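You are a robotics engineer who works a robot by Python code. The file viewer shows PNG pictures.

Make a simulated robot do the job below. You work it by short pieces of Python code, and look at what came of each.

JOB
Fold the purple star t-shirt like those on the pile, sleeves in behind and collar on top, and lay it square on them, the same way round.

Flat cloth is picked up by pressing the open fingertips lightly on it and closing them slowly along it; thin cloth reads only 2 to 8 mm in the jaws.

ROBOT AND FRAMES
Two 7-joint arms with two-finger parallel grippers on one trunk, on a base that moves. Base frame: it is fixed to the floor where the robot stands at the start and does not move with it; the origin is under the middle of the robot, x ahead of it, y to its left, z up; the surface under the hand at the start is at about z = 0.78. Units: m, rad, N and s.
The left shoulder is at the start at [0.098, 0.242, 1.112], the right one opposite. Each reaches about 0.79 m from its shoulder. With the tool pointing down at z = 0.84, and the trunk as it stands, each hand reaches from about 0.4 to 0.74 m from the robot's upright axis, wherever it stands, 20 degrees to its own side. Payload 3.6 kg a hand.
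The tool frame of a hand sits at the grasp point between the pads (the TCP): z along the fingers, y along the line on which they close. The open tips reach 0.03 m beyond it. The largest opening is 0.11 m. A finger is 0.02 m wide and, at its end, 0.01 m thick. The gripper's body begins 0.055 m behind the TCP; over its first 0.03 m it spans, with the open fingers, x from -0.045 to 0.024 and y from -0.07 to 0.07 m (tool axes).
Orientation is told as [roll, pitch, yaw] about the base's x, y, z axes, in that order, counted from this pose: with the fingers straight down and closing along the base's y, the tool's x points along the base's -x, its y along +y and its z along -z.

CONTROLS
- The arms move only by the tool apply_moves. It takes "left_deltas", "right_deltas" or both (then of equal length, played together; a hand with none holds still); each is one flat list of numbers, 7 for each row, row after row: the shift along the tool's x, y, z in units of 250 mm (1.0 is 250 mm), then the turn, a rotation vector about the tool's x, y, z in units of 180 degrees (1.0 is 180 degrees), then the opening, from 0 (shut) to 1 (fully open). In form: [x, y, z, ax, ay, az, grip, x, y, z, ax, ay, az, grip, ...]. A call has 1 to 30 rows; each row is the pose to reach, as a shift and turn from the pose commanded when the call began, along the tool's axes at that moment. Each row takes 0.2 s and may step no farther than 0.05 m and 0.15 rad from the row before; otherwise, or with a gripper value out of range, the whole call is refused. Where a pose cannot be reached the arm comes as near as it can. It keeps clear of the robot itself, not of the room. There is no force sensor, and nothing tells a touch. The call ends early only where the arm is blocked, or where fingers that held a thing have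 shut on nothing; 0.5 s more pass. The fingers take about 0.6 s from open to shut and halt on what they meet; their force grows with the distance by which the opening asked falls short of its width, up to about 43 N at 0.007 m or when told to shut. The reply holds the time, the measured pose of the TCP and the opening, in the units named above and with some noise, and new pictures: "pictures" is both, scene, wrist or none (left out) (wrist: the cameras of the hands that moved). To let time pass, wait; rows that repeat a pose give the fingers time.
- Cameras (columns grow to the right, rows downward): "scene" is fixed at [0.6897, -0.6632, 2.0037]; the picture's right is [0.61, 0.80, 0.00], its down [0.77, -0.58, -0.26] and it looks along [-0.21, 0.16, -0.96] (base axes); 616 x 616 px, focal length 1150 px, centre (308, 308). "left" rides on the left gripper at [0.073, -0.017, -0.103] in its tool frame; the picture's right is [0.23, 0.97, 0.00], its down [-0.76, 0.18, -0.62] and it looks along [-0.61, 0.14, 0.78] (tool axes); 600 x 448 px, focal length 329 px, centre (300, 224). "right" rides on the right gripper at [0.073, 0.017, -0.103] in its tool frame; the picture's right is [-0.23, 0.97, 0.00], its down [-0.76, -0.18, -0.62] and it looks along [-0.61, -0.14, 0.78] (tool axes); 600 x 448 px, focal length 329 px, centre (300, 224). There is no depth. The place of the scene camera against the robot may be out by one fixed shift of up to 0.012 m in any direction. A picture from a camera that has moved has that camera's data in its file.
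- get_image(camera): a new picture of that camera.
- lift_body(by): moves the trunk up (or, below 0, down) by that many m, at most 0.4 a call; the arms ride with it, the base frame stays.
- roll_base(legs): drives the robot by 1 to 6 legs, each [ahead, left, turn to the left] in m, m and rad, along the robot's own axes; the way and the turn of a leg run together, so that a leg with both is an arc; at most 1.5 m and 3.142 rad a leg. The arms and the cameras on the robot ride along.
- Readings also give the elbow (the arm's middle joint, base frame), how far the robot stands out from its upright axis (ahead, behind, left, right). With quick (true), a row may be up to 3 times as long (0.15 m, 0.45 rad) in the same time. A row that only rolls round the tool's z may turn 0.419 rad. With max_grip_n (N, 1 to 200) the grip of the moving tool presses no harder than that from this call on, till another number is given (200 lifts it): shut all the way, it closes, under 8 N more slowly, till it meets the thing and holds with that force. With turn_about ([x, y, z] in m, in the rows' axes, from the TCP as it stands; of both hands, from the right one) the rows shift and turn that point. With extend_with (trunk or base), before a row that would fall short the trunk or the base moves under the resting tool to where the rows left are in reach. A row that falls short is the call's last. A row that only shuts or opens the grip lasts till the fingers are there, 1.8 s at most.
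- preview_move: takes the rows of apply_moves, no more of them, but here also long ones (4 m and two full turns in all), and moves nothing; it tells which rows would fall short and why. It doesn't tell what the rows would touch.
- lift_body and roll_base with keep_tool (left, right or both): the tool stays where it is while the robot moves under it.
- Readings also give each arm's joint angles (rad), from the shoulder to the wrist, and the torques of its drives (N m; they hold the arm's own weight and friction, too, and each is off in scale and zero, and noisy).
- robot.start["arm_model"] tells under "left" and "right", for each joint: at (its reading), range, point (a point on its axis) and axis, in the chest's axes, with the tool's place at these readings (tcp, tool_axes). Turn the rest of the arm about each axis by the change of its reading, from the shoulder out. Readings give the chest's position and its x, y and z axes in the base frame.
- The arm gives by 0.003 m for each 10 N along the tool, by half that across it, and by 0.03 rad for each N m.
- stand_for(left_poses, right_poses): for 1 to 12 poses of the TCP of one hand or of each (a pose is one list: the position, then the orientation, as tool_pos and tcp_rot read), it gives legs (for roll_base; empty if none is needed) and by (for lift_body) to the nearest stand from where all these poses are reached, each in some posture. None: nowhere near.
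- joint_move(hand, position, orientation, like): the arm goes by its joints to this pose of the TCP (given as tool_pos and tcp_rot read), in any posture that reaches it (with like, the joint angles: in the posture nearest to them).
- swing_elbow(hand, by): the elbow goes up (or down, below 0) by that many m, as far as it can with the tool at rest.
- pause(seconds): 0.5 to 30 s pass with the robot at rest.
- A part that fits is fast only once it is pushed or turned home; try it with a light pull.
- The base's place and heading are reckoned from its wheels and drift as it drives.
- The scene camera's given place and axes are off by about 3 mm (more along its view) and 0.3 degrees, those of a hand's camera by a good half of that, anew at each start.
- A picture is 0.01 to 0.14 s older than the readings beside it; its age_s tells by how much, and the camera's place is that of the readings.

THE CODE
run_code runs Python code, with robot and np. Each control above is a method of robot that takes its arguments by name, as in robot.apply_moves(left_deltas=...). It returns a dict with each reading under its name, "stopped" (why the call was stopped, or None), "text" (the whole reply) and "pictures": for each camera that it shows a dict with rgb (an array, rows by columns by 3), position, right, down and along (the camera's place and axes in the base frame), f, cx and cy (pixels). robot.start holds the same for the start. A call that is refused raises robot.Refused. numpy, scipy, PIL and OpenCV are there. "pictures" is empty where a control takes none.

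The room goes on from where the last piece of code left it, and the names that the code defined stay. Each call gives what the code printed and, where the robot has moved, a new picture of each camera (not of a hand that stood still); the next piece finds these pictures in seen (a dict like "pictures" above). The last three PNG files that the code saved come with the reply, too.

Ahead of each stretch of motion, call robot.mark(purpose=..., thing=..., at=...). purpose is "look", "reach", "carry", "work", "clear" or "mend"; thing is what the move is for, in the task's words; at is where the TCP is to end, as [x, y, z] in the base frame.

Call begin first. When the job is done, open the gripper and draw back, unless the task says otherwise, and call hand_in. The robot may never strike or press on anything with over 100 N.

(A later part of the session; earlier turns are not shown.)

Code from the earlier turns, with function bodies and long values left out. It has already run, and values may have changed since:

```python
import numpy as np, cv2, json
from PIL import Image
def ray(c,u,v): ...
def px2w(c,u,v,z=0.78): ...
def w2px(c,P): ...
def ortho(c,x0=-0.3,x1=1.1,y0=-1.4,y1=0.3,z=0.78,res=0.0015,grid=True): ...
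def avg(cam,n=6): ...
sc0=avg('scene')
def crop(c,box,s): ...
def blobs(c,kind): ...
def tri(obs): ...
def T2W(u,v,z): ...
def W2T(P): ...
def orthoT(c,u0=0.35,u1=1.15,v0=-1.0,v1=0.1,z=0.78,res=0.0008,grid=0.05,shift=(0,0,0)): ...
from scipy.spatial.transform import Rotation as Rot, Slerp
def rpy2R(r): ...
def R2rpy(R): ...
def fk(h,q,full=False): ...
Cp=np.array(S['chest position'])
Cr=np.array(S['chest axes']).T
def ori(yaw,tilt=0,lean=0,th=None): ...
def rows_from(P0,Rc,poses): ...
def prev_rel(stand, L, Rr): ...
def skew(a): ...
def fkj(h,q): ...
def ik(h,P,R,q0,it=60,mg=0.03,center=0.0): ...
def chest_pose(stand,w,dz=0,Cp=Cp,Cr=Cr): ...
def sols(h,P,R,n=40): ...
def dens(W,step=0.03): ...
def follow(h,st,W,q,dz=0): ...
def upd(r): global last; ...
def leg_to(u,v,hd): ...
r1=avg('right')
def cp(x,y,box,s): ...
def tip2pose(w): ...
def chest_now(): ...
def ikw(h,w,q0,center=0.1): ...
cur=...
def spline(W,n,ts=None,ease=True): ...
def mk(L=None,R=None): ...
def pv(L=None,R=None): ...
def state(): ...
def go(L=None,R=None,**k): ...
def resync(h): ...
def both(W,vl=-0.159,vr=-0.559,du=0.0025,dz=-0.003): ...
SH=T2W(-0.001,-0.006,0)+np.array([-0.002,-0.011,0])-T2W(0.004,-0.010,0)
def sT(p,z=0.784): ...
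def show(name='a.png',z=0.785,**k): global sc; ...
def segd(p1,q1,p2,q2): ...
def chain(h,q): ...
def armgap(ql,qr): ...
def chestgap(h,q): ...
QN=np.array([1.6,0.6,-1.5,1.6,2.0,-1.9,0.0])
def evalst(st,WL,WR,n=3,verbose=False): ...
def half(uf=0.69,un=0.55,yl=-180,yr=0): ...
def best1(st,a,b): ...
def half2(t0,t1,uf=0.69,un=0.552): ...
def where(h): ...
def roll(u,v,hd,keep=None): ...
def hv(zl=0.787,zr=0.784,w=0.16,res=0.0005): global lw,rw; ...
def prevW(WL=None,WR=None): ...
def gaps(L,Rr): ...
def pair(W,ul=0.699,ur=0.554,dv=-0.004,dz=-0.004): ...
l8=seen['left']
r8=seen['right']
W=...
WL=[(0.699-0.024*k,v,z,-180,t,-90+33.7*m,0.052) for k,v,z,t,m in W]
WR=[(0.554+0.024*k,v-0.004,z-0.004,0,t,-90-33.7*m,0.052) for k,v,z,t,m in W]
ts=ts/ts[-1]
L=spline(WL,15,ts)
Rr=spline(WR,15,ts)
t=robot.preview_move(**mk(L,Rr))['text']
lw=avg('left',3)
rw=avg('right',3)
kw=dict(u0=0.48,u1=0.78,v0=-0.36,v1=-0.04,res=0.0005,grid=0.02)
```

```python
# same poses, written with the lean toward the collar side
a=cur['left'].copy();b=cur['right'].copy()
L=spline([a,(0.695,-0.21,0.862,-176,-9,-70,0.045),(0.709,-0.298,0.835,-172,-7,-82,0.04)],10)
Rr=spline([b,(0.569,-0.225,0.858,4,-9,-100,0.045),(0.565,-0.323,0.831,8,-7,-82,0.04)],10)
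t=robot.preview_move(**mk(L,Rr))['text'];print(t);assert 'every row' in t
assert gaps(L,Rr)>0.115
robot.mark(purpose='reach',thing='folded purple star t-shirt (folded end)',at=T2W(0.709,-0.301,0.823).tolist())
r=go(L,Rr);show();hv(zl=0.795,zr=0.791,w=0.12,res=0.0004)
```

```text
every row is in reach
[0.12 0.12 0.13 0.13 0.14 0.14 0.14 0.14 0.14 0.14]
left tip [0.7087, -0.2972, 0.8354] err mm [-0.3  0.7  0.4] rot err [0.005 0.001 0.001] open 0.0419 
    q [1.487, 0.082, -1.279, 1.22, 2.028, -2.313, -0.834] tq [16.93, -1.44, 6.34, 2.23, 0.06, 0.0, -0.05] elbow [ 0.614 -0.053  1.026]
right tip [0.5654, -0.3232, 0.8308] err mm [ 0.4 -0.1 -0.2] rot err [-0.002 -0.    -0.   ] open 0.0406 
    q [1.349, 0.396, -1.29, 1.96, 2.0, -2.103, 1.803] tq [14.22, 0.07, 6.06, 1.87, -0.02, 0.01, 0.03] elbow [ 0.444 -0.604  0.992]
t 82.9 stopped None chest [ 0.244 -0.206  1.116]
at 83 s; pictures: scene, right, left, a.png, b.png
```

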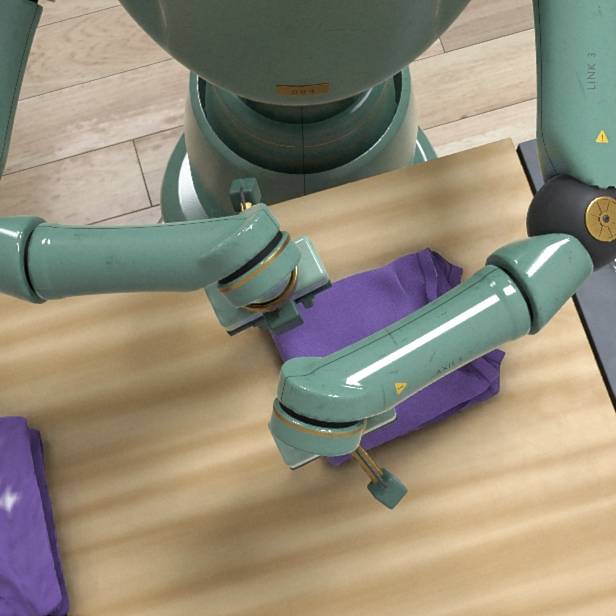

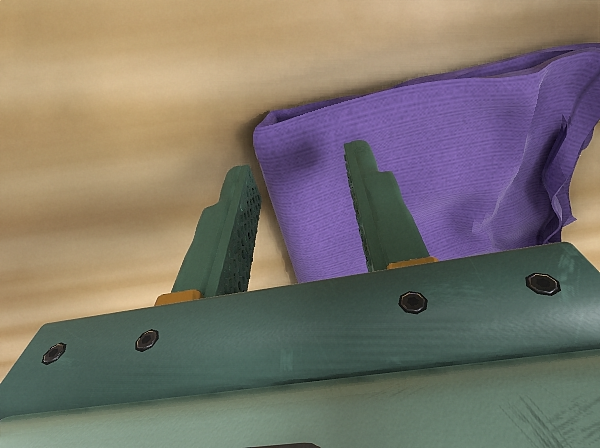

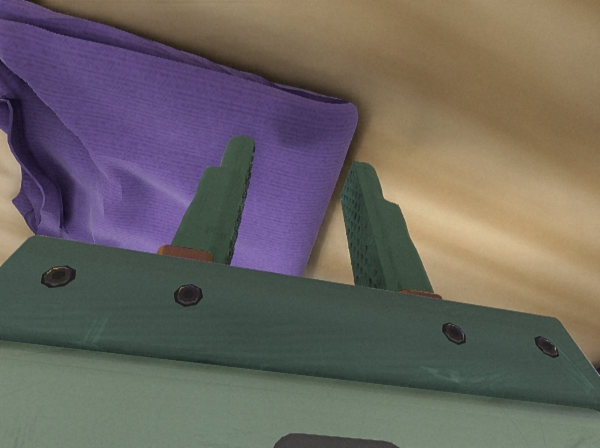

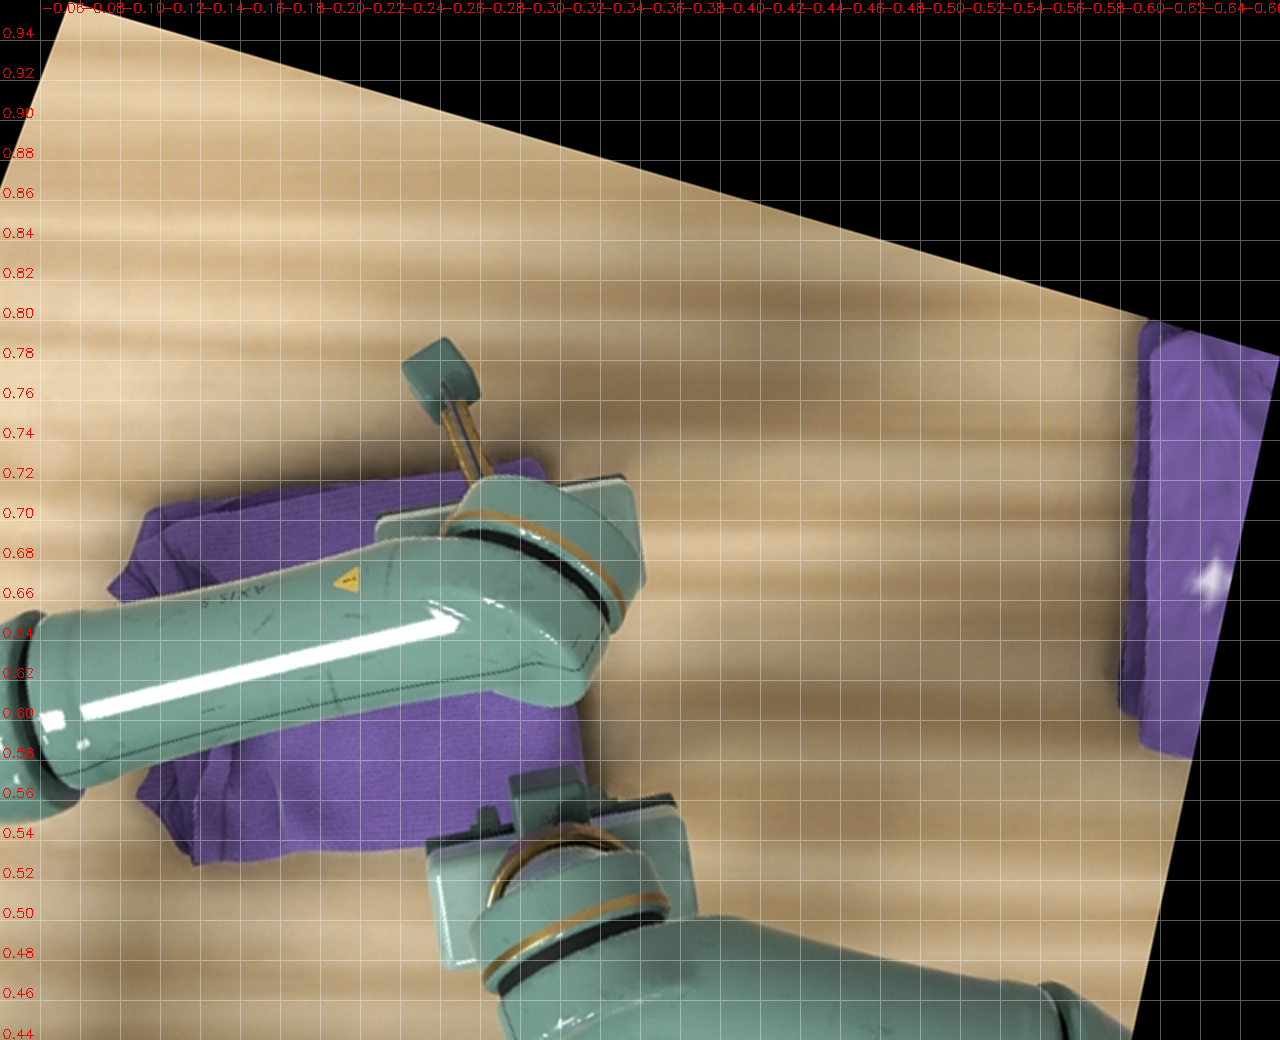

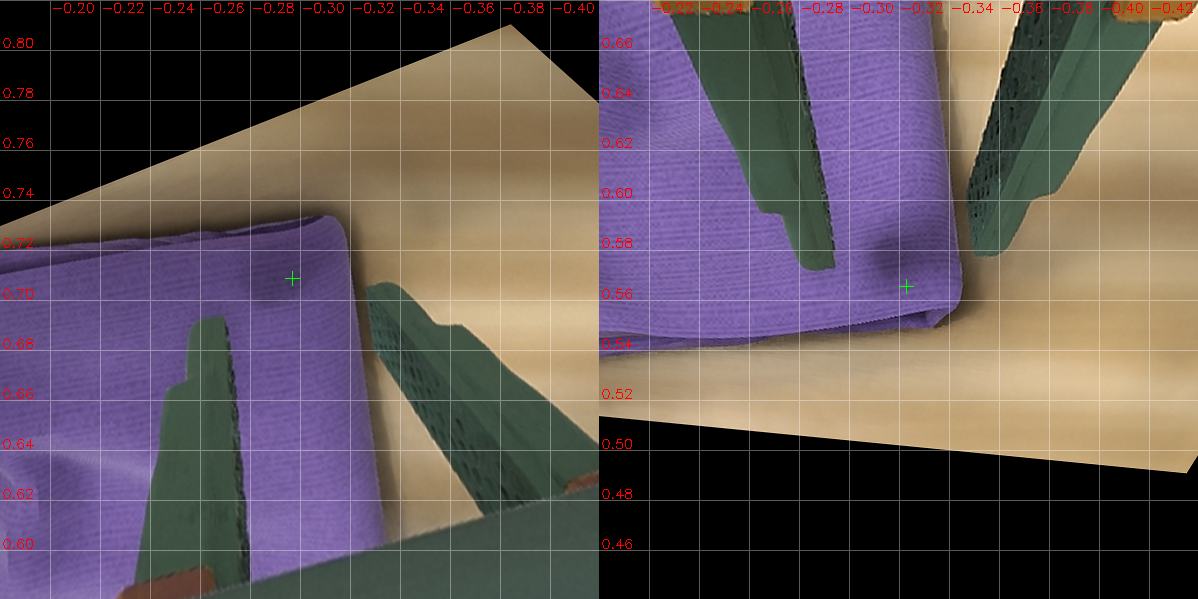

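```python
L=spline([cur['left'],(0.7115,-0.306,0.812,-172,-6,-82,0.04),(0.7115,-0.307,0.789,-172,-6,-82,0.04)],6)
Rr=spline([cur['right'],(0.568,-0.331,0.808,8,-6,-82,0.04),(0.568,-0.332,0.784,8,-6,-82,0.04)],6)
t=robot.preview_move(**mk(L,Rr))['text'];print(t);assert 'every row' in t
r=go(L,Rr)
```

```text
every row is in reach
left tip [0.7112, -0.3063, 0.7907] err mm [-0.4  0.7  1.7] rot err [ 0.003 -0.002  0.   ] open 0.0419 
    q [1.389, 0.042, -1.251, 1.14, 1.834, -2.194, -0.969] tq [14.9, -1.94, 4.7, 1.7, 0.18, 0.05, -0.03] elbow [ 0.601 -0.063  0.999]
right tip [0.5677, -0.3322, 0.7845] err mm [-0.4 -0.4  0.5] rot err [ 0.006 -0.001  0.002] open 0.0406 
    q [1.218, 0.405, -1.279, 1.913, 1.847, -2.07, 1.696] tq [13.41, 0.99, 5.3, 2.54, -0.13, -0.05, 0.05] elbow [ 0.425 -0.603  0.959]
t 84.5 stopped None chest [ 0.244 -0.206  1.117]
at 85 s; pictures: scene, right, left
```

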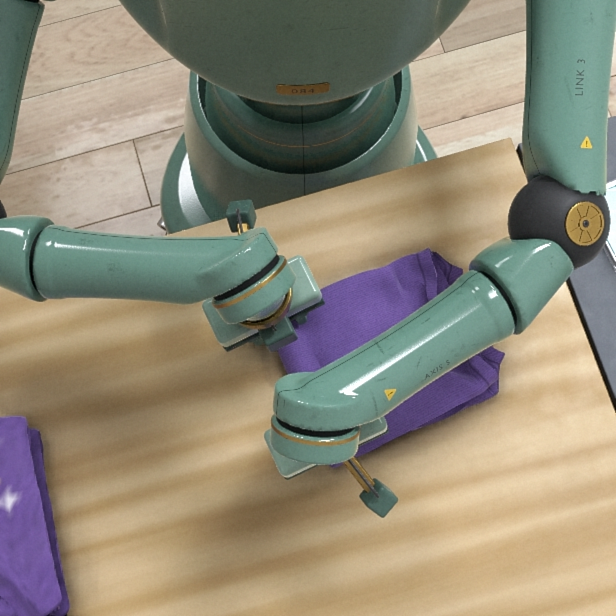

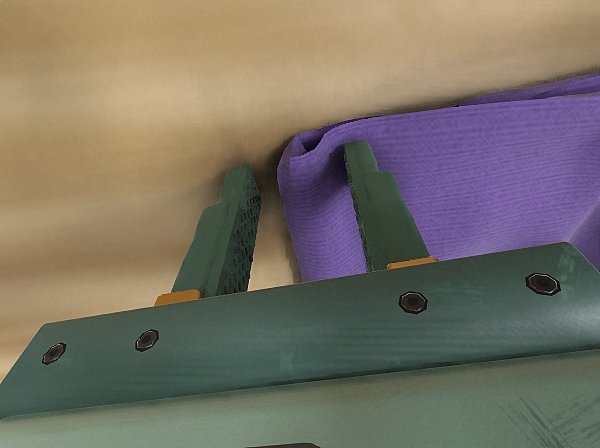

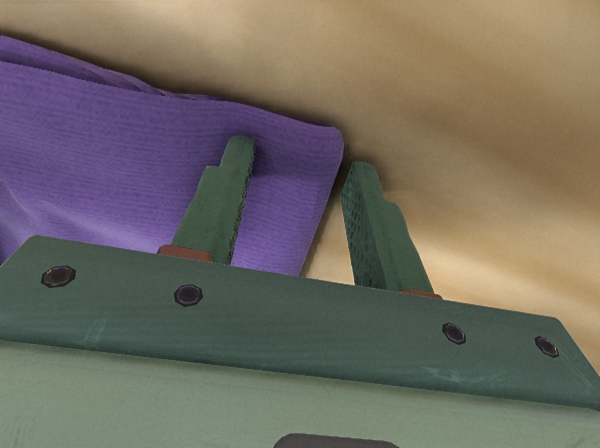

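```python
n=np.array([-0.141,0.990]);L=[];Rr=[]
for g in [0.035,0.031,0.027,0.023,0.019,0.015,0.0,0.0]:
    s=(0.04-max(g,0.011))/2
    L.append((0.7115+s*n[0],-0.307+s*n[1],0.789+s*0.105,-172,-6,-82,g));Rr.append((0.568+s*n[0],-0.332+s*n[1],0.7833+s*0.105,8,-6,-82,g))
r=go(L,Rr)
lw=avg('left',3);rw=avg('right',3)
Image.fromarray(np.hstack([np.array(crop(lw,(230,90,380,290),4)),np.array(crop(rw,(220,90,370,290),4))])).save('a.png')
```

```text
left tip [0.7088, -0.2925, 0.793] err mm [-0.8  0.2  2.4] rot err [-0.003 -0.004 -0.002] open 0.0083 
    q [1.384, 0.101, -1.257, 1.227, 1.862, -2.21, -0.935] tq [13.97, -0.24, 4.62, 1.22, -0.15, -0.24, -0.14] elbow [ 0.605 -0.045  0.997]
right tip [0.566, -0.3185, 0.7857] err mm [-0.1 -0.9  0.8] rot err [ 0.001 -0.007 -0.   ] open 0.008 
    q [1.232, 0.37, -1.302, 1.911, 1.84, -2.072, 1.737] tq [12.05, -0.57, 4.64, 2.24, 0.21, 0.17, -0.01] elbow [ 0.432 -0.593  0.96 ]
t 86.7 stopped None chest [ 0.244 -0.206  1.117]
at 87 s; pictures: scene, right, left, a.png
```

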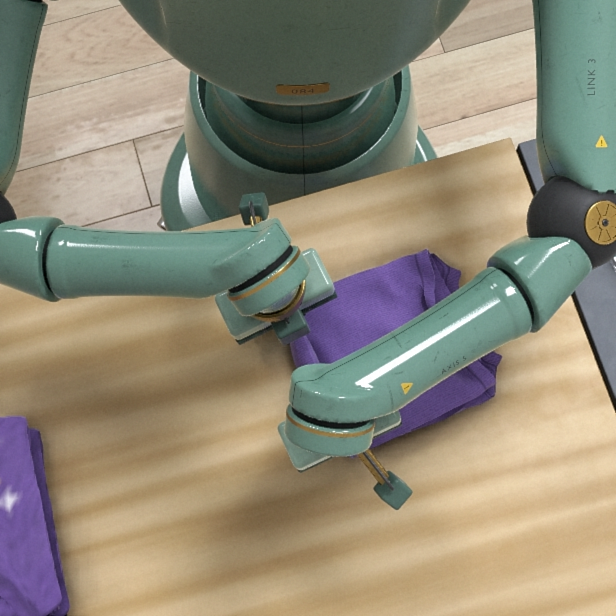

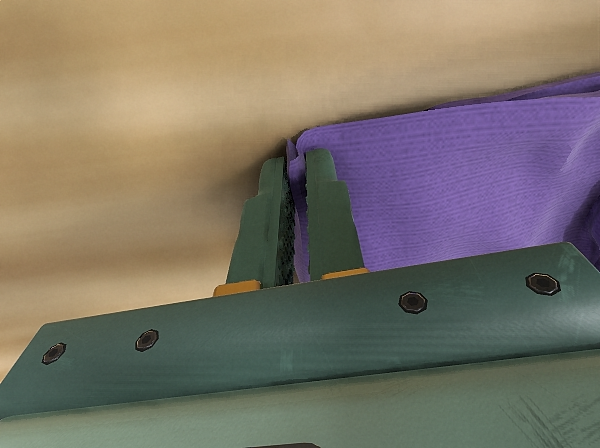

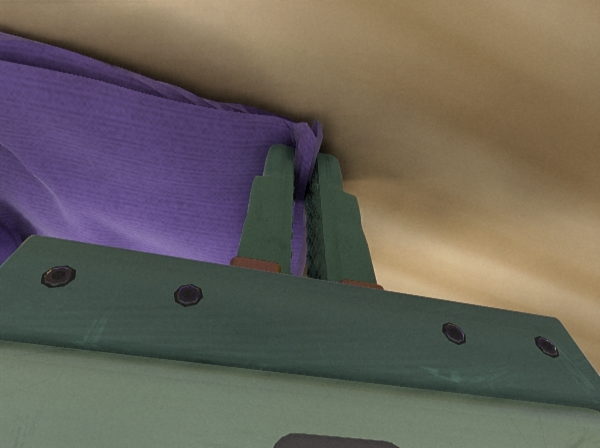

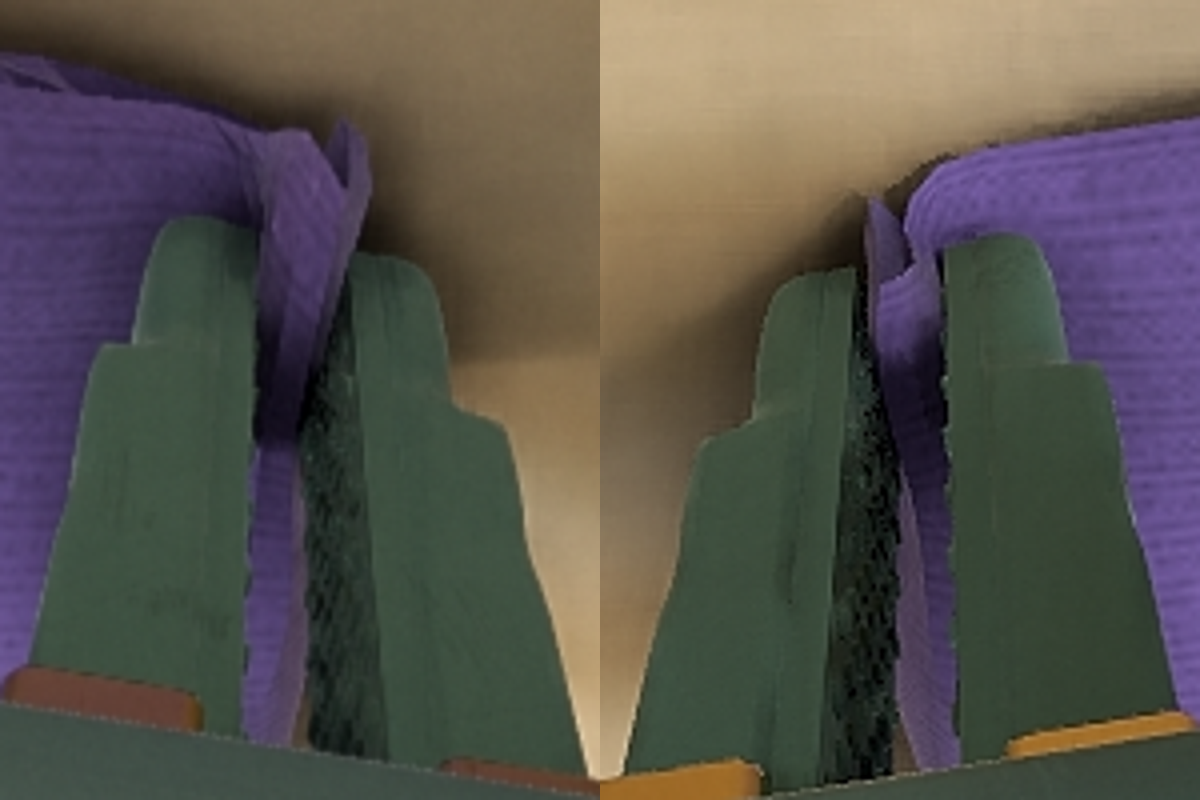

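```python
SEP=0.1455
def duo(cu,cv,z,yaw,tilt,g=0,dz=-0.006):
    # yaw: direction from the right grip to the left grip; tilt>0: fingers lean toward the collar's face (outer finger side)
    e=np.array([np.cos(np.radians(yaw)),np.sin(np.radians(yaw))])*SEP/2
    return (cu+e[0],cv+e[1],z,yaw-180,tilt,yaw-90,g),(cu-e[0],cv-e[1],z+dz,yaw,tilt,yaw-90,g)
print(duo(0.6377,-0.3052,0.7905,10.2,-6),cur)
for st in [(0.19,-0.335,-25),(0.19,-0.335,-33),(0.19,-0.335,-40),(0.2,-0.345,-33)]:
    W=[duo(0.83,-0.705,1.09,86,22),duo(0.78,-0.70,1.02,86,26),duo(0.60,-0.69,0.86,86,40),duo(0.57,-0.69,0.9,86,25)]
    print(st);evalst(st,[w[0][:6] for w in W],[w[1][:6] for w in W],n=1,verbose=True)
    q,e,ps=ik('right',*chest_pose(st,W[2][1][:6]),QN,center=0.1);el=Cp+Cr@ps[3];print('  R elbow',Rot.from_euler('z',st[2],degrees=True).apply(el)+[st[0],st[1],0])
```

```text
((np.float64(0.7093002304797624), np.float64(-0.29231708514175037), 0.7905, -169.8, -6, -79.8, 0), (np.float64(0.5660997695202377), np.float64(-0.3180829148582497), 0.7845, 10.2, -6, -79.8, 0)) {'right': array([  0.566,  -0.318,   0.785,   8.   ,  -6.   , -82.   ,   0.   ]), 'left': array([   0.709,   -0.293,    0.791, -172.   ,   -6.   ,  -82.   ,    0.   ])}
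(0.19, -0.335, -25)
[ 2.1  -0.37 -1.02  0.06  1.48 -1.93 -0.13] [ 1.94  0.01 -0.79  0.41  1.52 -1.94 -1.  ] 0.042 0.017 gap 0.181 chest 0.331
[ 1.8  -0.15 -1.13  0.9   1.64 -2.25  0.48] [ 1.6   0.28 -0.78  1.12  1.61 -2.06 -0.67] 0.000 0.000 gap 0.146 chest 0.383
[ 1.57 -0.18 -1.64  1.57  1.67 -2.43  1.4 ] [ 0.74  0.87 -0.62  2.17  1.18 -1.56 -0.59] 0.000 0.000 gap 0.146 chest 0.333
[ 1.69 -0.16 -1.52  1.58  1.95 -2.34  1.33] [ 1.05  0.9  -0.73  2.15  1.7  -1.98 -0.34] 0.000 0.000 gap 0.146 chest 0.348
  R elbow [ 0.203 -0.898  1.034]
(0.19, -0.335, -33)
[ 2.09 -0.03 -1.49  0.59  2.04 -2.09  0.22] [ 1.94 -0.13 -0.87  0.4   1.53 -1.85 -1.03] 0.000 0.048 gap 0.146 chest 0.383
[ 2.01  0.16 -1.58  1.18  1.99 -2.03  0.6 ] [ 1.72  0.04 -0.88  0.81  1.55 -1.87 -0.87] 0.000 0.000 gap 0.146 chest 0.410
[ 1.91 -0.09 -1.95  1.73  1.81 -2.04  1.48] [ 0.96  0.71 -0.84  2.04  1.18 -1.54 -0.62] 0.000 0.000 gap 0.146 chest 0.343
[ 1.96 -0.01 -1.77  1.74  2.01 -1.98  1.33] [ 1.22  0.71 -0.92  2.01  1.66 -1.94 -0.39] 0.000 0.000 gap 0.146 chest 0.358
  R elbow [ 0.195 -0.883  1.012]
(0.19, -0.335, -40)
[ 2.11  0.27 -1.54  0.94  2.13 -2.16  0.44] [ 1.93 -0.24 -0.92  0.42  1.54 -1.77 -1.04] 0.000 0.076 gap 0.154 chest 0.367
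[ 2.05  0.38 -1.62  1.38  2.04 -2.06  0.72] [ 1.91 -0.31 -0.92  0.19  1.52 -1.6  -1.25] 0.000 0.003 gap 0.142 chest 0.357
[ 1.95  0.04 -1.99  1.86  1.86 -2.06  1.6 ] [ 1.08  0.55 -0.97  1.91  1.18 -1.51 -0.68] 0.000 0.000 gap 0.146 chest 0.346
[ 1.99  0.14 -1.81  1.87  2.04 -1.98  1.43] [ 1.32  0.54 -1.04  1.88  1.64 -1.89 -0.46] 0.000 0.000 gap 0.146 chest 0.362
  R elbow [ 0.188 -0.864  0.999]
(0.2, -0.345, -33)
[ 2.1   0.06 -1.51  0.78  2.1  -2.12  0.34] [ 1.95 -0.14 -0.84  0.4   1.53 -1.87 -1.01] 0.000 0.037 gap 0.145 chest 0.381
[ 2.03  0.2  -1.6   1.27  2.02 -2.04  0.66] [ 1.68  0.07 -0.86  0.93  1.56 -1.94 -0.78] 0.000 0.000 gap 0.146 chest 0.412
[ 1.94 -0.1  -1.97  1.78  1.84 -2.03  1.53] [ 0.91  0.7  -0.81  2.1   1.17 -1.59 -0.59] 0.000 0.000 gap 0.146 chest 0.329
[ 1.98 -0.01 -1.78  1.79  2.03 -1.97  1.37] [ 1.19  0.71 -0.9   2.07  1.67 -1.99 -0.34] 0.000 0.000 gap 0.146 chest 0.346
  R elbow [ 0.201 -0.894  1.012]
at 87 s; pictures: none, as the robot has not moved
```

```python
def duos(W): 
    D=[duo(*w) for w in W];return [d[0] for d in D],[d[1] for d in D]
for st in [(0.21,-0.34,-26),(0.21,-0.34,-30),(0.215,-0.35,-28)]:
    W=[duo(0.82,-0.705,1.09,86,34),duo(0.78,-0.70,1.02,86,35),duo(0.60,-0.69,0.86,86,38),duo(0.57,-0.69,0.9,86,25)]
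    print(st);evalst(st,[w[0][:6] for w in W],[w[1][:6] for w in W],n=1,verbose=True)
WL,WR=duos([(0.6377,-0.3052,0.7905,10.2,-6),(0.637,-0.296,0.85,10.2,-4),(0.64,-0.28,0.93,12,0)])
WL[0]=tuple(cur['left']);WR[0]=tuple(cur['right'])
L=spline(WL,8);Rr=spline(WR,8)
t=robot.preview_move(**mk(L,Rr))['text'];print(t);assert 'every row' in t
assert gaps(L,Rr)>0.125
robot.mark(purpose='carry',thing='folded purple star t-shirt, onto the pile',at=T2W(0.585,-0.62,0.885).tolist())
r=go(L,Rr)
```

```text
(0.21, -0.34, -26)
[ 2.09 -0.1  -1.5   0.86  1.86 -2.02  0.4 ] [ 1.86  0.33 -1.1   1.04  1.74 -1.75 -0.76] 0.000 0.000 gap 0.146 chest 0.376
[ 2.   -0.02 -1.59  1.21  1.83 -2.01  0.67] [ 1.69  0.52 -1.14  1.43  1.65 -1.66 -0.62] 0.000 0.000 gap 0.146 chest 0.394
[ 1.88 -0.23 -1.89  1.63  1.8  -2.03  1.4 ] [ 1.18  1.07 -1.18  2.22  1.17 -1.32 -0.41] 0.000 0.000 gap 0.146 chest 0.324
[ 1.93 -0.18 -1.73  1.64  2.01 -2.01  1.3 ] [ 1.4   1.06 -1.19  2.21  1.66 -1.65 -0.34] 0.000 0.000 gap 0.146 chest 0.335
(0.21, -0.34, -30)
[ 2.1   0.04 -1.53  1.02  1.92 -2.07  0.5 ] [ 1.87  0.18 -1.09  0.89  1.71 -1.71 -0.85] 0.000 0.000 gap 0.146 chest 0.393
[ 2.02  0.1  -1.62  1.32  1.87 -2.04  0.75] [ 1.7   0.39 -1.13  1.32  1.63 -1.64 -0.68] 0.000 0.000 gap 0.146 chest 0.406
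[ 1.9  -0.16 -1.92  1.71  1.84 -2.04  1.47] [ 1.21  0.95 -1.18  2.16  1.19 -1.36 -0.44] 0.000 0.000 gap 0.146 chest 0.328
[ 1.95 -0.1  -1.75  1.72  2.03 -2.    1.35] [ 1.43  0.94 -1.21  2.15  1.66 -1.68 -0.36] 0.000 0.000 gap 0.146 chest 0.339
(0.215, -0.35, -28)
[ 2.1   0.01 -1.53  1.04  1.92 -2.07  0.51] [ 1.86  0.27 -1.1   1.03  1.73 -1.75 -0.75] 0.000 0.000 gap 0.146 chest 0.391
[ 2.03  0.08 -1.62  1.34  1.88 -2.03  0.75] [ 1.69  0.46 -1.14  1.42  1.64 -1.66 -0.6 ] 0.000 0.000 gap 0.146 chest 0.404
[ 1.91 -0.19 -1.92  1.72  1.84 -2.03  1.48] [ 1.2   1.01 -1.2   2.22  1.17 -1.37 -0.38] 0.000 0.000 gap 0.146 chest 0.317
[ 1.96 -0.12 -1.75  1.73  2.03 -1.99  1.36] [ 1.42  1.   -1.21  2.22  1.65 -1.68 -0.31] 0.000 0.000 gap 0.146 chest 0.328
every row is in reach
[0.14 0.14 0.14 0.15 0.15 0.15 0.15 0.15]
left tip [0.7107, -0.2642, 0.9308] err mm [-0.5  0.6  0.8] rot err [ 0.003 -0.001  0.001] open 0.0077 
    q [1.658, 0.281, -1.257, 1.47, 2.264, -2.32, -0.677] tq [16.47, -0.51, 6.83, 0.4, -0.18, -0.11, -0.12] elbow [0.634 0.006 1.082]
right tip [0.5687, -0.2954, 0.9242] err mm [-0.2 -0.3  0.2] rot err [ 0.002 -0.002  0.   ] open 0.008 
    q [1.686, 0.248, -1.363, 1.904, 2.32, -2.215, 1.967] tq [14.55, 0.51, 6.5, 0.33, 0.07, -0.04, 0.02] elbow [ 0.489 -0.568  1.087]
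t 88.8 stopped None chest [ 0.244 -0.206  1.117]
at 89 s; pictures: scene, right, left
```

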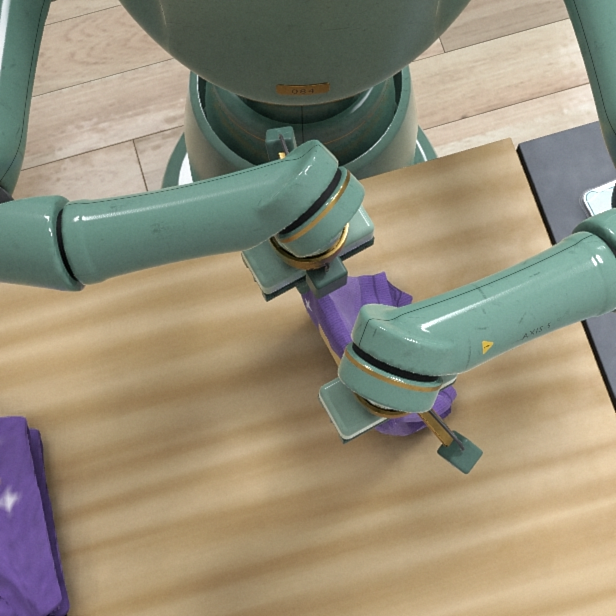

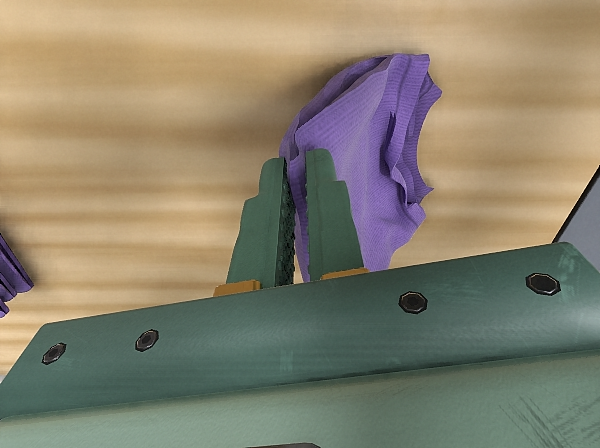

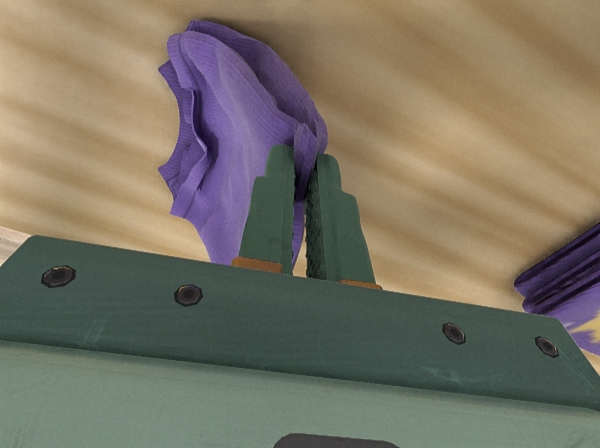

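```python
WL,WR=duos([(0.64,-0.28,0.93,12,0),(0.645,-0.285,1.03,17,3),(0.68,-0.32,1.085,40,12),(0.755,-0.365,1.10,72,22),(0.815,-0.396,1.10,99.4,29)])
ts=[0,0.24,0.48,0.75,1]
# interpolate the pair itself, so that the two grips keep their distance
C=spline([(0.64,-0.28,0.93,12,0),(0.645,-0.285,1.03,17,3),(0.68,-0.32,1.085,40,12),(0.755,-0.365,1.10,72,22),(0.815,-0.396,1.10,99.4,29)],24,ts)
L,Rr=duos(C)
t=robot.preview_move(**mk(L,Rr))['text'];print(t);assert 'every row' in t
assert gaps(L,Rr)>0.125
r=go(L,Rr)
```

```text
every row is in reach
[0.15 0.15 0.15 0.15 0.15 0.15 0.15 0.15 0.15 0.15 0.15 0.15 0.15 0.15 0.15 0.15 0.15 0.15 0.15 0.15 0.15 0.15 0.15 0.15]
left tip [0.8028, -0.3241, 1.1002] err mm [-0.4  0.1  0.2] rot err [ 0.003 -0.003 -0.004] open 0.0074 
    q [2.162, -0.003, -1.55, 1.019, 2.089, -2.108, 0.532] tq [16.58, 2.73, 5.23, -1.68, -0.38, -0.2, -0.04] elbow [ 0.597 -0.078  1.225]
right tip [0.8266, -0.4678, 1.0942] err mm [-0.3  0.1  0.2] rot err [-0.005 -0.001 -0.002] open 0.0074 
    q [1.751, 0.176, -0.735, 1.056, 1.669, -2.175, -0.607] tq [19.63, 1.36, 3.89, 3.05, -0.21, 0.1, 0.04] elbow [ 0.495 -0.556  1.12 ]
t 94.6 stopped None chest [ 0.245 -0.206  1.116]
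at 95 s; pictures: scene, right, left
```

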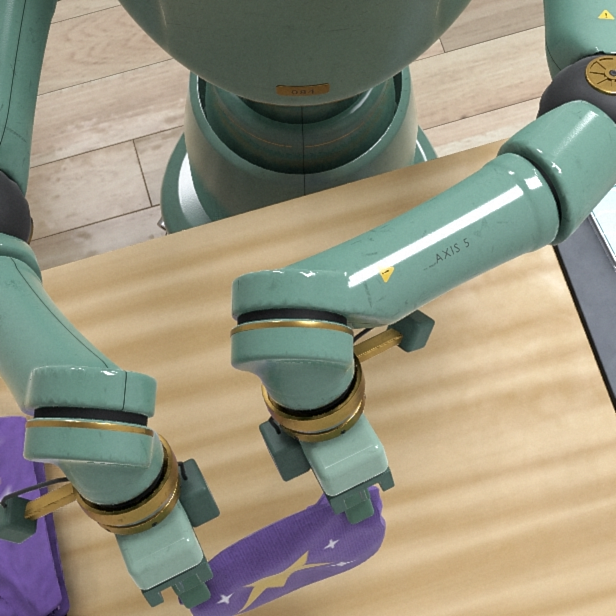

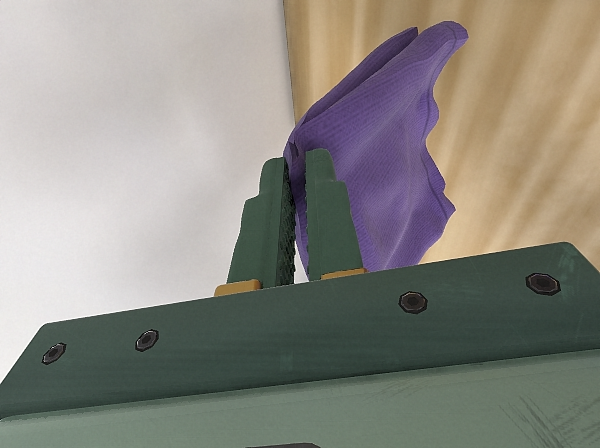

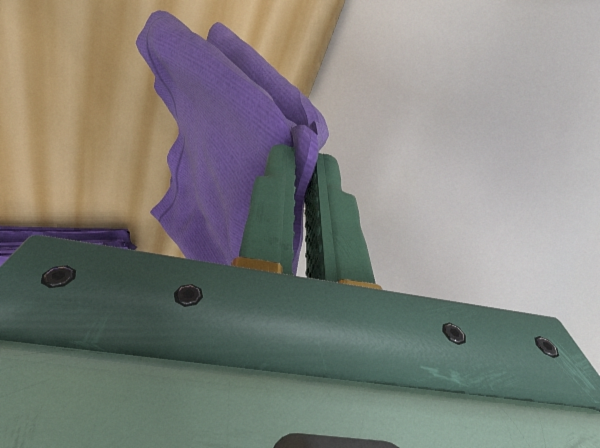

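```python
lw=avg('left',3);rw=avg('right',3)
for n,a,b in [('hem left',(143,42),(455,209)),('hem left b',(160,13),(455,209)),('hem right',(151,211),(467,36)),('hem right b',(151,211),(448,21)),('band',(168,160),(444,182)),('band2',(178,125),(427,140))]:
    P,e=tri([(lw,*a),(rw,*b)]);print(n,W2T(P),e)
for z in (0.89,0.9,0.91): print(z,W2T(px2w(lw,217,25,z)),W2T(px2w(rw,416,29,z)))
Image.fromarray(np.hstack([np.array(crop(lw,(120,0,340,280),3)),np.array(crop(rw,(265,0,485,280),3))])).save('a.png')
kw=dict(u0=0.55,u1=0.85,v0=-0.83,v1=-0.55,res=0.0006,grid=0.02,z=0.838)
Image.fromarray(np.vstack([np.hstack([orthoT(r8,**kw),orthoT(l8,**kw)]),np.hstack([orthoT(r1,**kw),orthoT(sc0,shift=SH,**kw)])])).save('b.png')
```

```text
hem left [ 0.763 -0.329  0.921] [array([-6.5, -0.8]), array([-4.9, -0.1])]
hem left b [ 0.769 -0.311  0.902] [array([-16. ,  -1.9]), array([-11.5,   0.5])]
hem right [ 0.787 -0.482  0.925] [array([-3.4,  0.2]), array([-5.1,  0.9])]
hem right b [ 0.796 -0.49   0.914] [array([ 3.4, -0. ]), array([ 5. , -0.8])]
band [ 0.777 -0.395  0.976] [array([-7.7, -0.1]), array([-7.7,  0.3])]
band2 [ 0.802 -0.392  0.912] [array([-3.9, -0.3]), array([-3.9,  0.4])]
0.89 [ 0.829 -0.305  0.89 ] [ 0.826 -0.478  0.89 ]
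0.9 [ 0.826 -0.304  0.9  ] [ 0.824 -0.48   0.9  ]
0.91 [ 0.822 -0.303  0.91 ] [ 0.822 -0.483  0.91 ]
at 95 s; pictures: a.png, b.png
```

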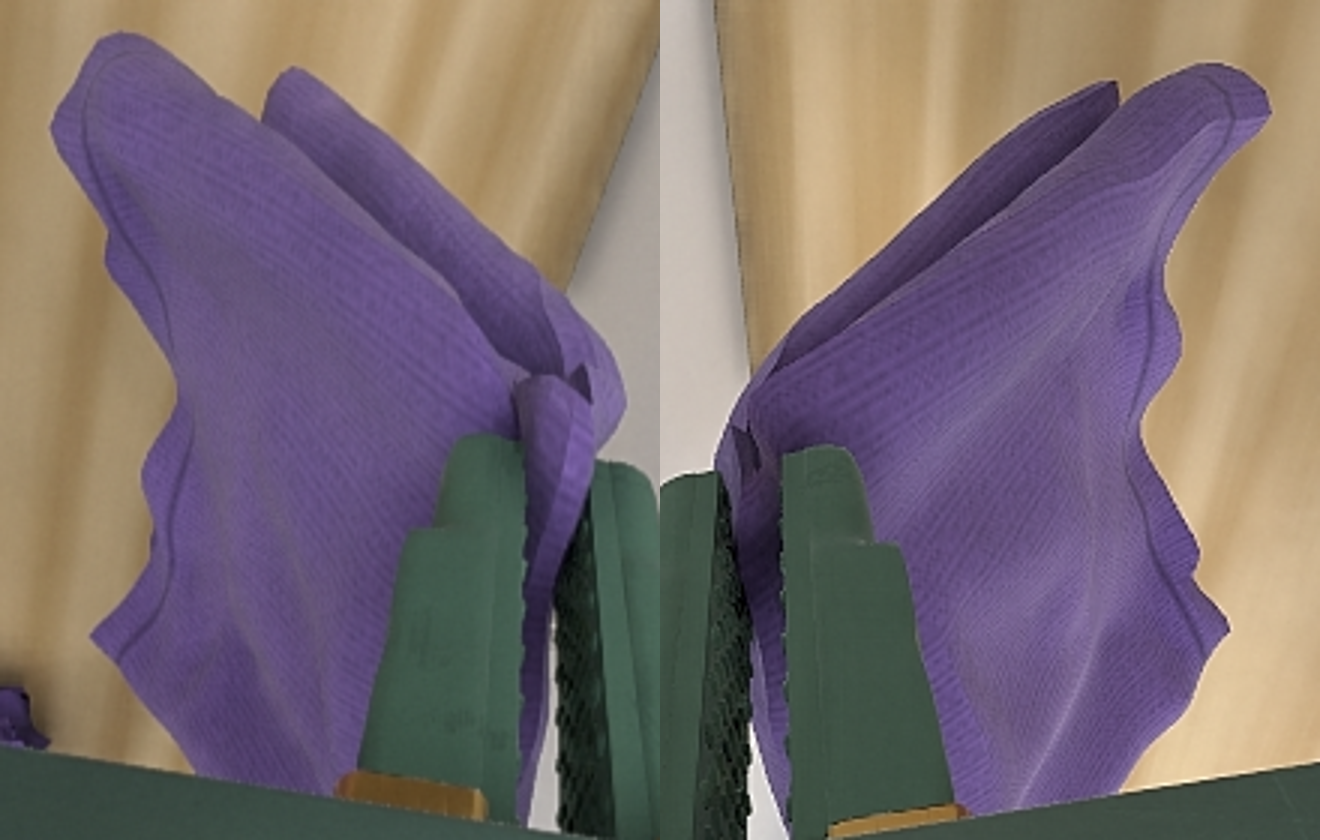

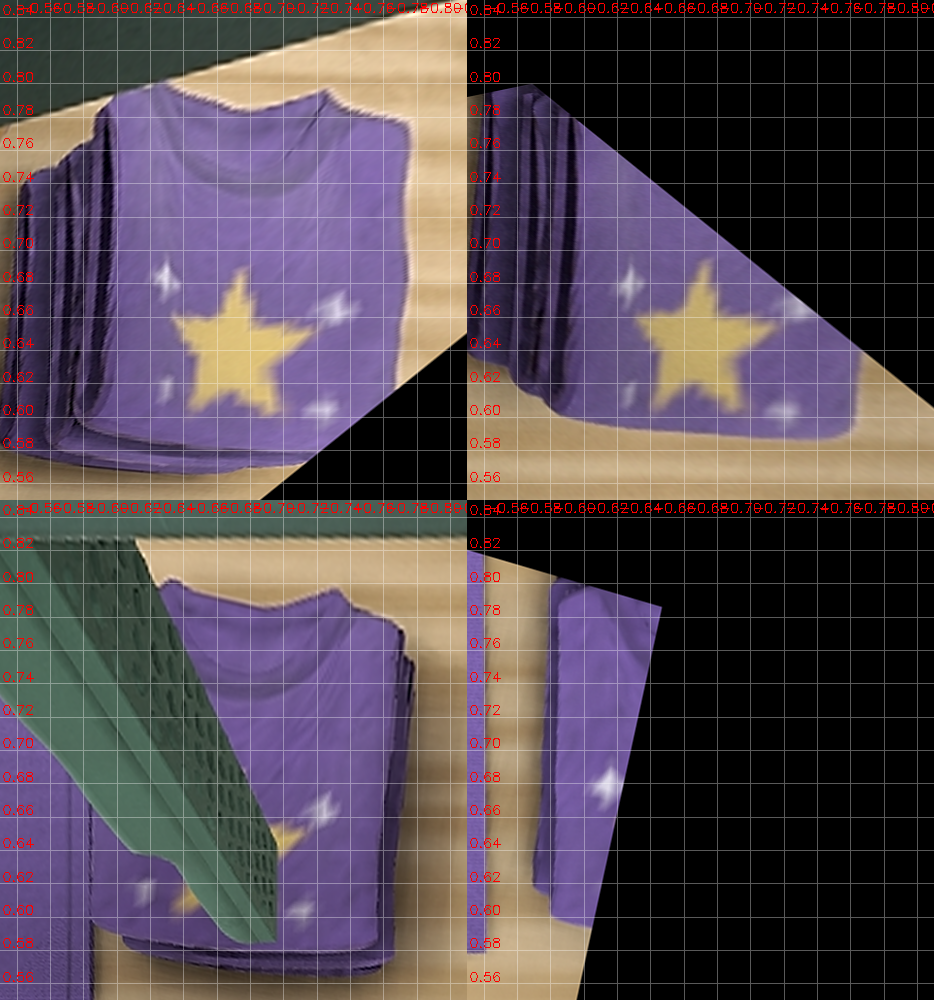

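```python
r=roll(0.208,-0.338,-28)
print(cur)
lw=avg('left',3);rw=avg('right',3)
kw=dict(u0=0.55,u1=0.89,v0=-0.85,v1=-0.55,res=0.0005,grid=0.02)
Image.fromarray(np.hstack([orthoT(lw,z=0.847,**kw),orthoT(rw,z=0.843,**kw)])).save('b.png')
```

```text
base [ 0.21  -0.337  0.   ] -28.045187263198468 None
left tip [0.7928, -0.6203, 1.1007] err mm [0. 0. 0.] rot err [0. 0. 0.] open 0.0074 
    q [2.161, -0.003, -1.55, 1.018, 2.089, -2.108, 0.532] tq [16.21, 2.03, 5.16, -1.17, -0.53, -0.12, -0.01] elbow [ 0.651 -0.333  1.225]
right tip [0.7816, -0.7652, 1.0947] err mm [0. 0. 0.] rot err [0. 0. 0.] open 0.0074 
    q [1.749, 0.176, -0.735, 1.056, 1.669, -2.175, -0.607] tq [19.72, 0.96, 3.67, 2.82, -0.33, 0.09, 0.08] elbow [ 0.439 -0.774  1.12 ]
t 97.7 stopped None chest [ 0.278 -0.374  1.116]
{'right': array([ 0.782, -0.765,  1.095, 85.935, 29.   , -4.065,  0.   ]), 'left': array([  0.793,  -0.62 ,   1.101, -94.065,  29.   ,  -4.065,   0.   ])}
at 98 s; pictures: scene, right, left, b.png
```

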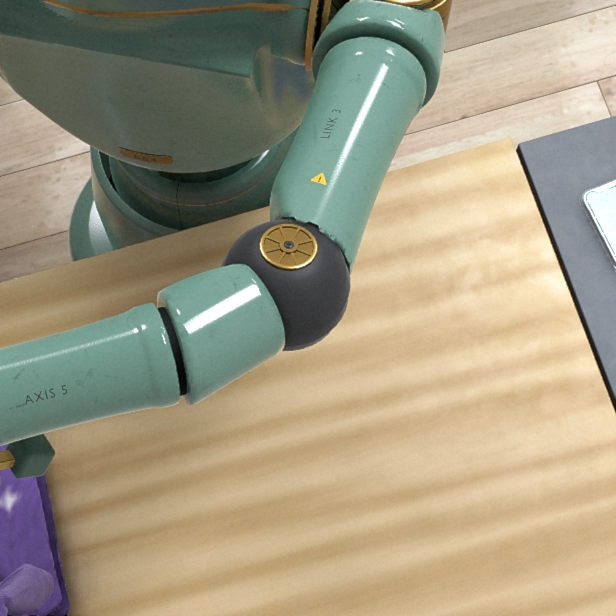

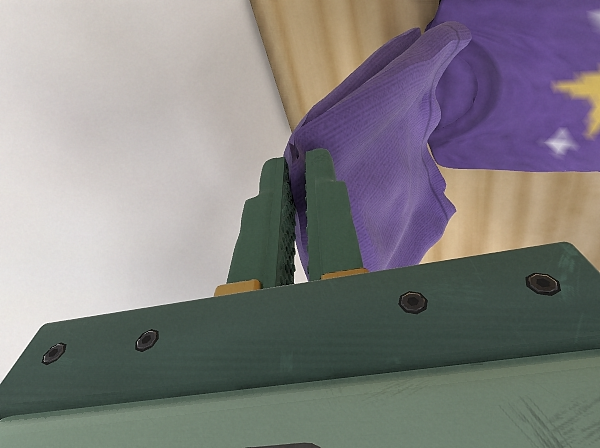

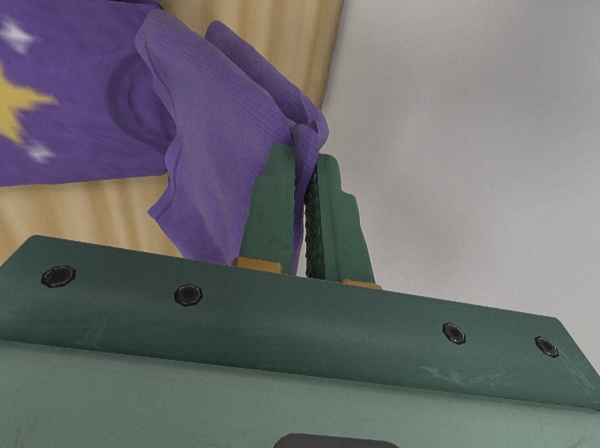

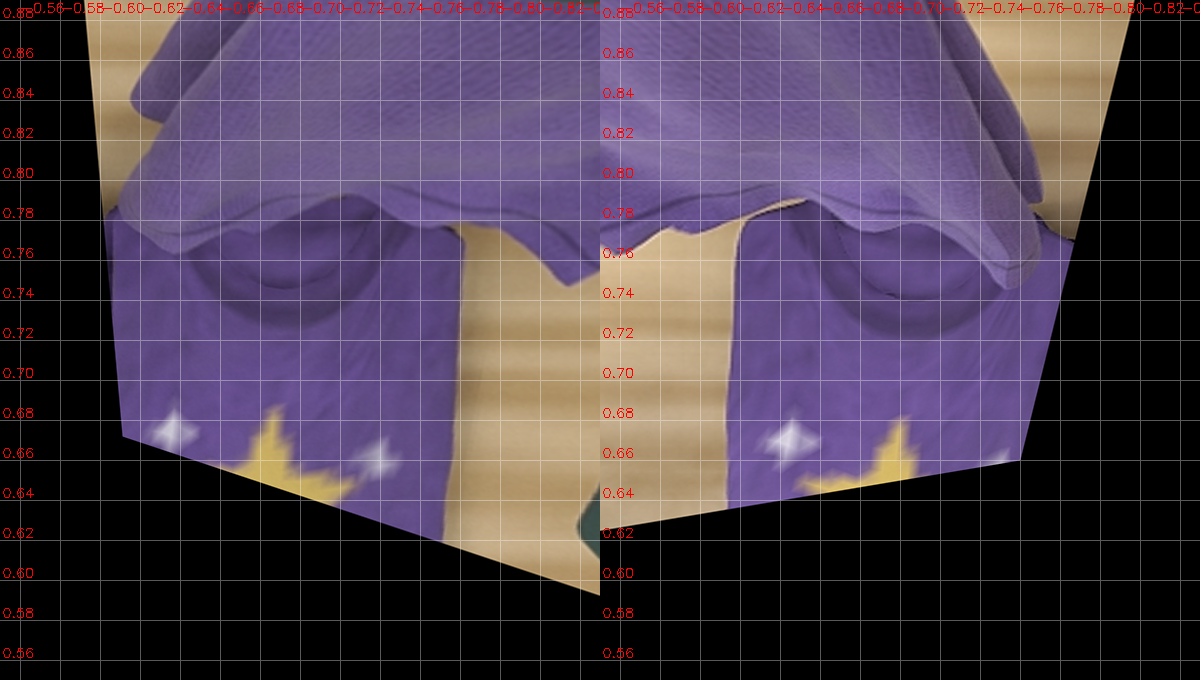

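```python
def vc(u): return -0.690-(u-0.59)*0.06
C=spline([(0.787,-0.6928,1.1007,85.8,29),(0.806,-0.701,1.07,86.3,31),(0.814,-0.7035,1.028,86.5,32)],7)
L,Rr=duos(C)
t=robot.preview_move(**mk(L,Rr))['text'];print(t);assert 'every row' in t
r=go(L,Rr)
lw=avg('left',3);rw=avg('right',3)
Image.fromarray(np.hstack([np.array(crop(lw,(60,0,340,280),3)),np.array(crop(rw,(265,0,545,280),3))])).save('a.png')
for n,a,b in []: pass
```

```text
every row is in reach
left tip [0.8184, -0.6316, 1.0275] err mm [ 0.  -0.6 -0.5] rot err [ 0.     0.001 -0.004] open 0.0074 
    q [2.019, 0.0, -1.593, 1.04, 1.861, -1.951, 0.503] tq [17.94, 1.28, 5.75, -1.82, -0.55, -0.27, -0.05] elbow [ 0.663 -0.339  1.182]
right tip [0.8097, -0.7768, 1.022] err mm [ 0.2 -0.7 -0. ] rot err [-0. -0. -0.] open 0.0074 
    q [1.602, 0.183, -0.738, 1.052, 1.45, -1.902, -0.81] tq [20.88, 0.65, 4.06, 3.43, -0.15, 0.2, 0.03] elbow [ 0.437 -0.775  1.074]
t 100.6 stopped None chest [ 0.278 -0.375  1.116]
at 101 s; pictures: scene, right, left, a.png
```

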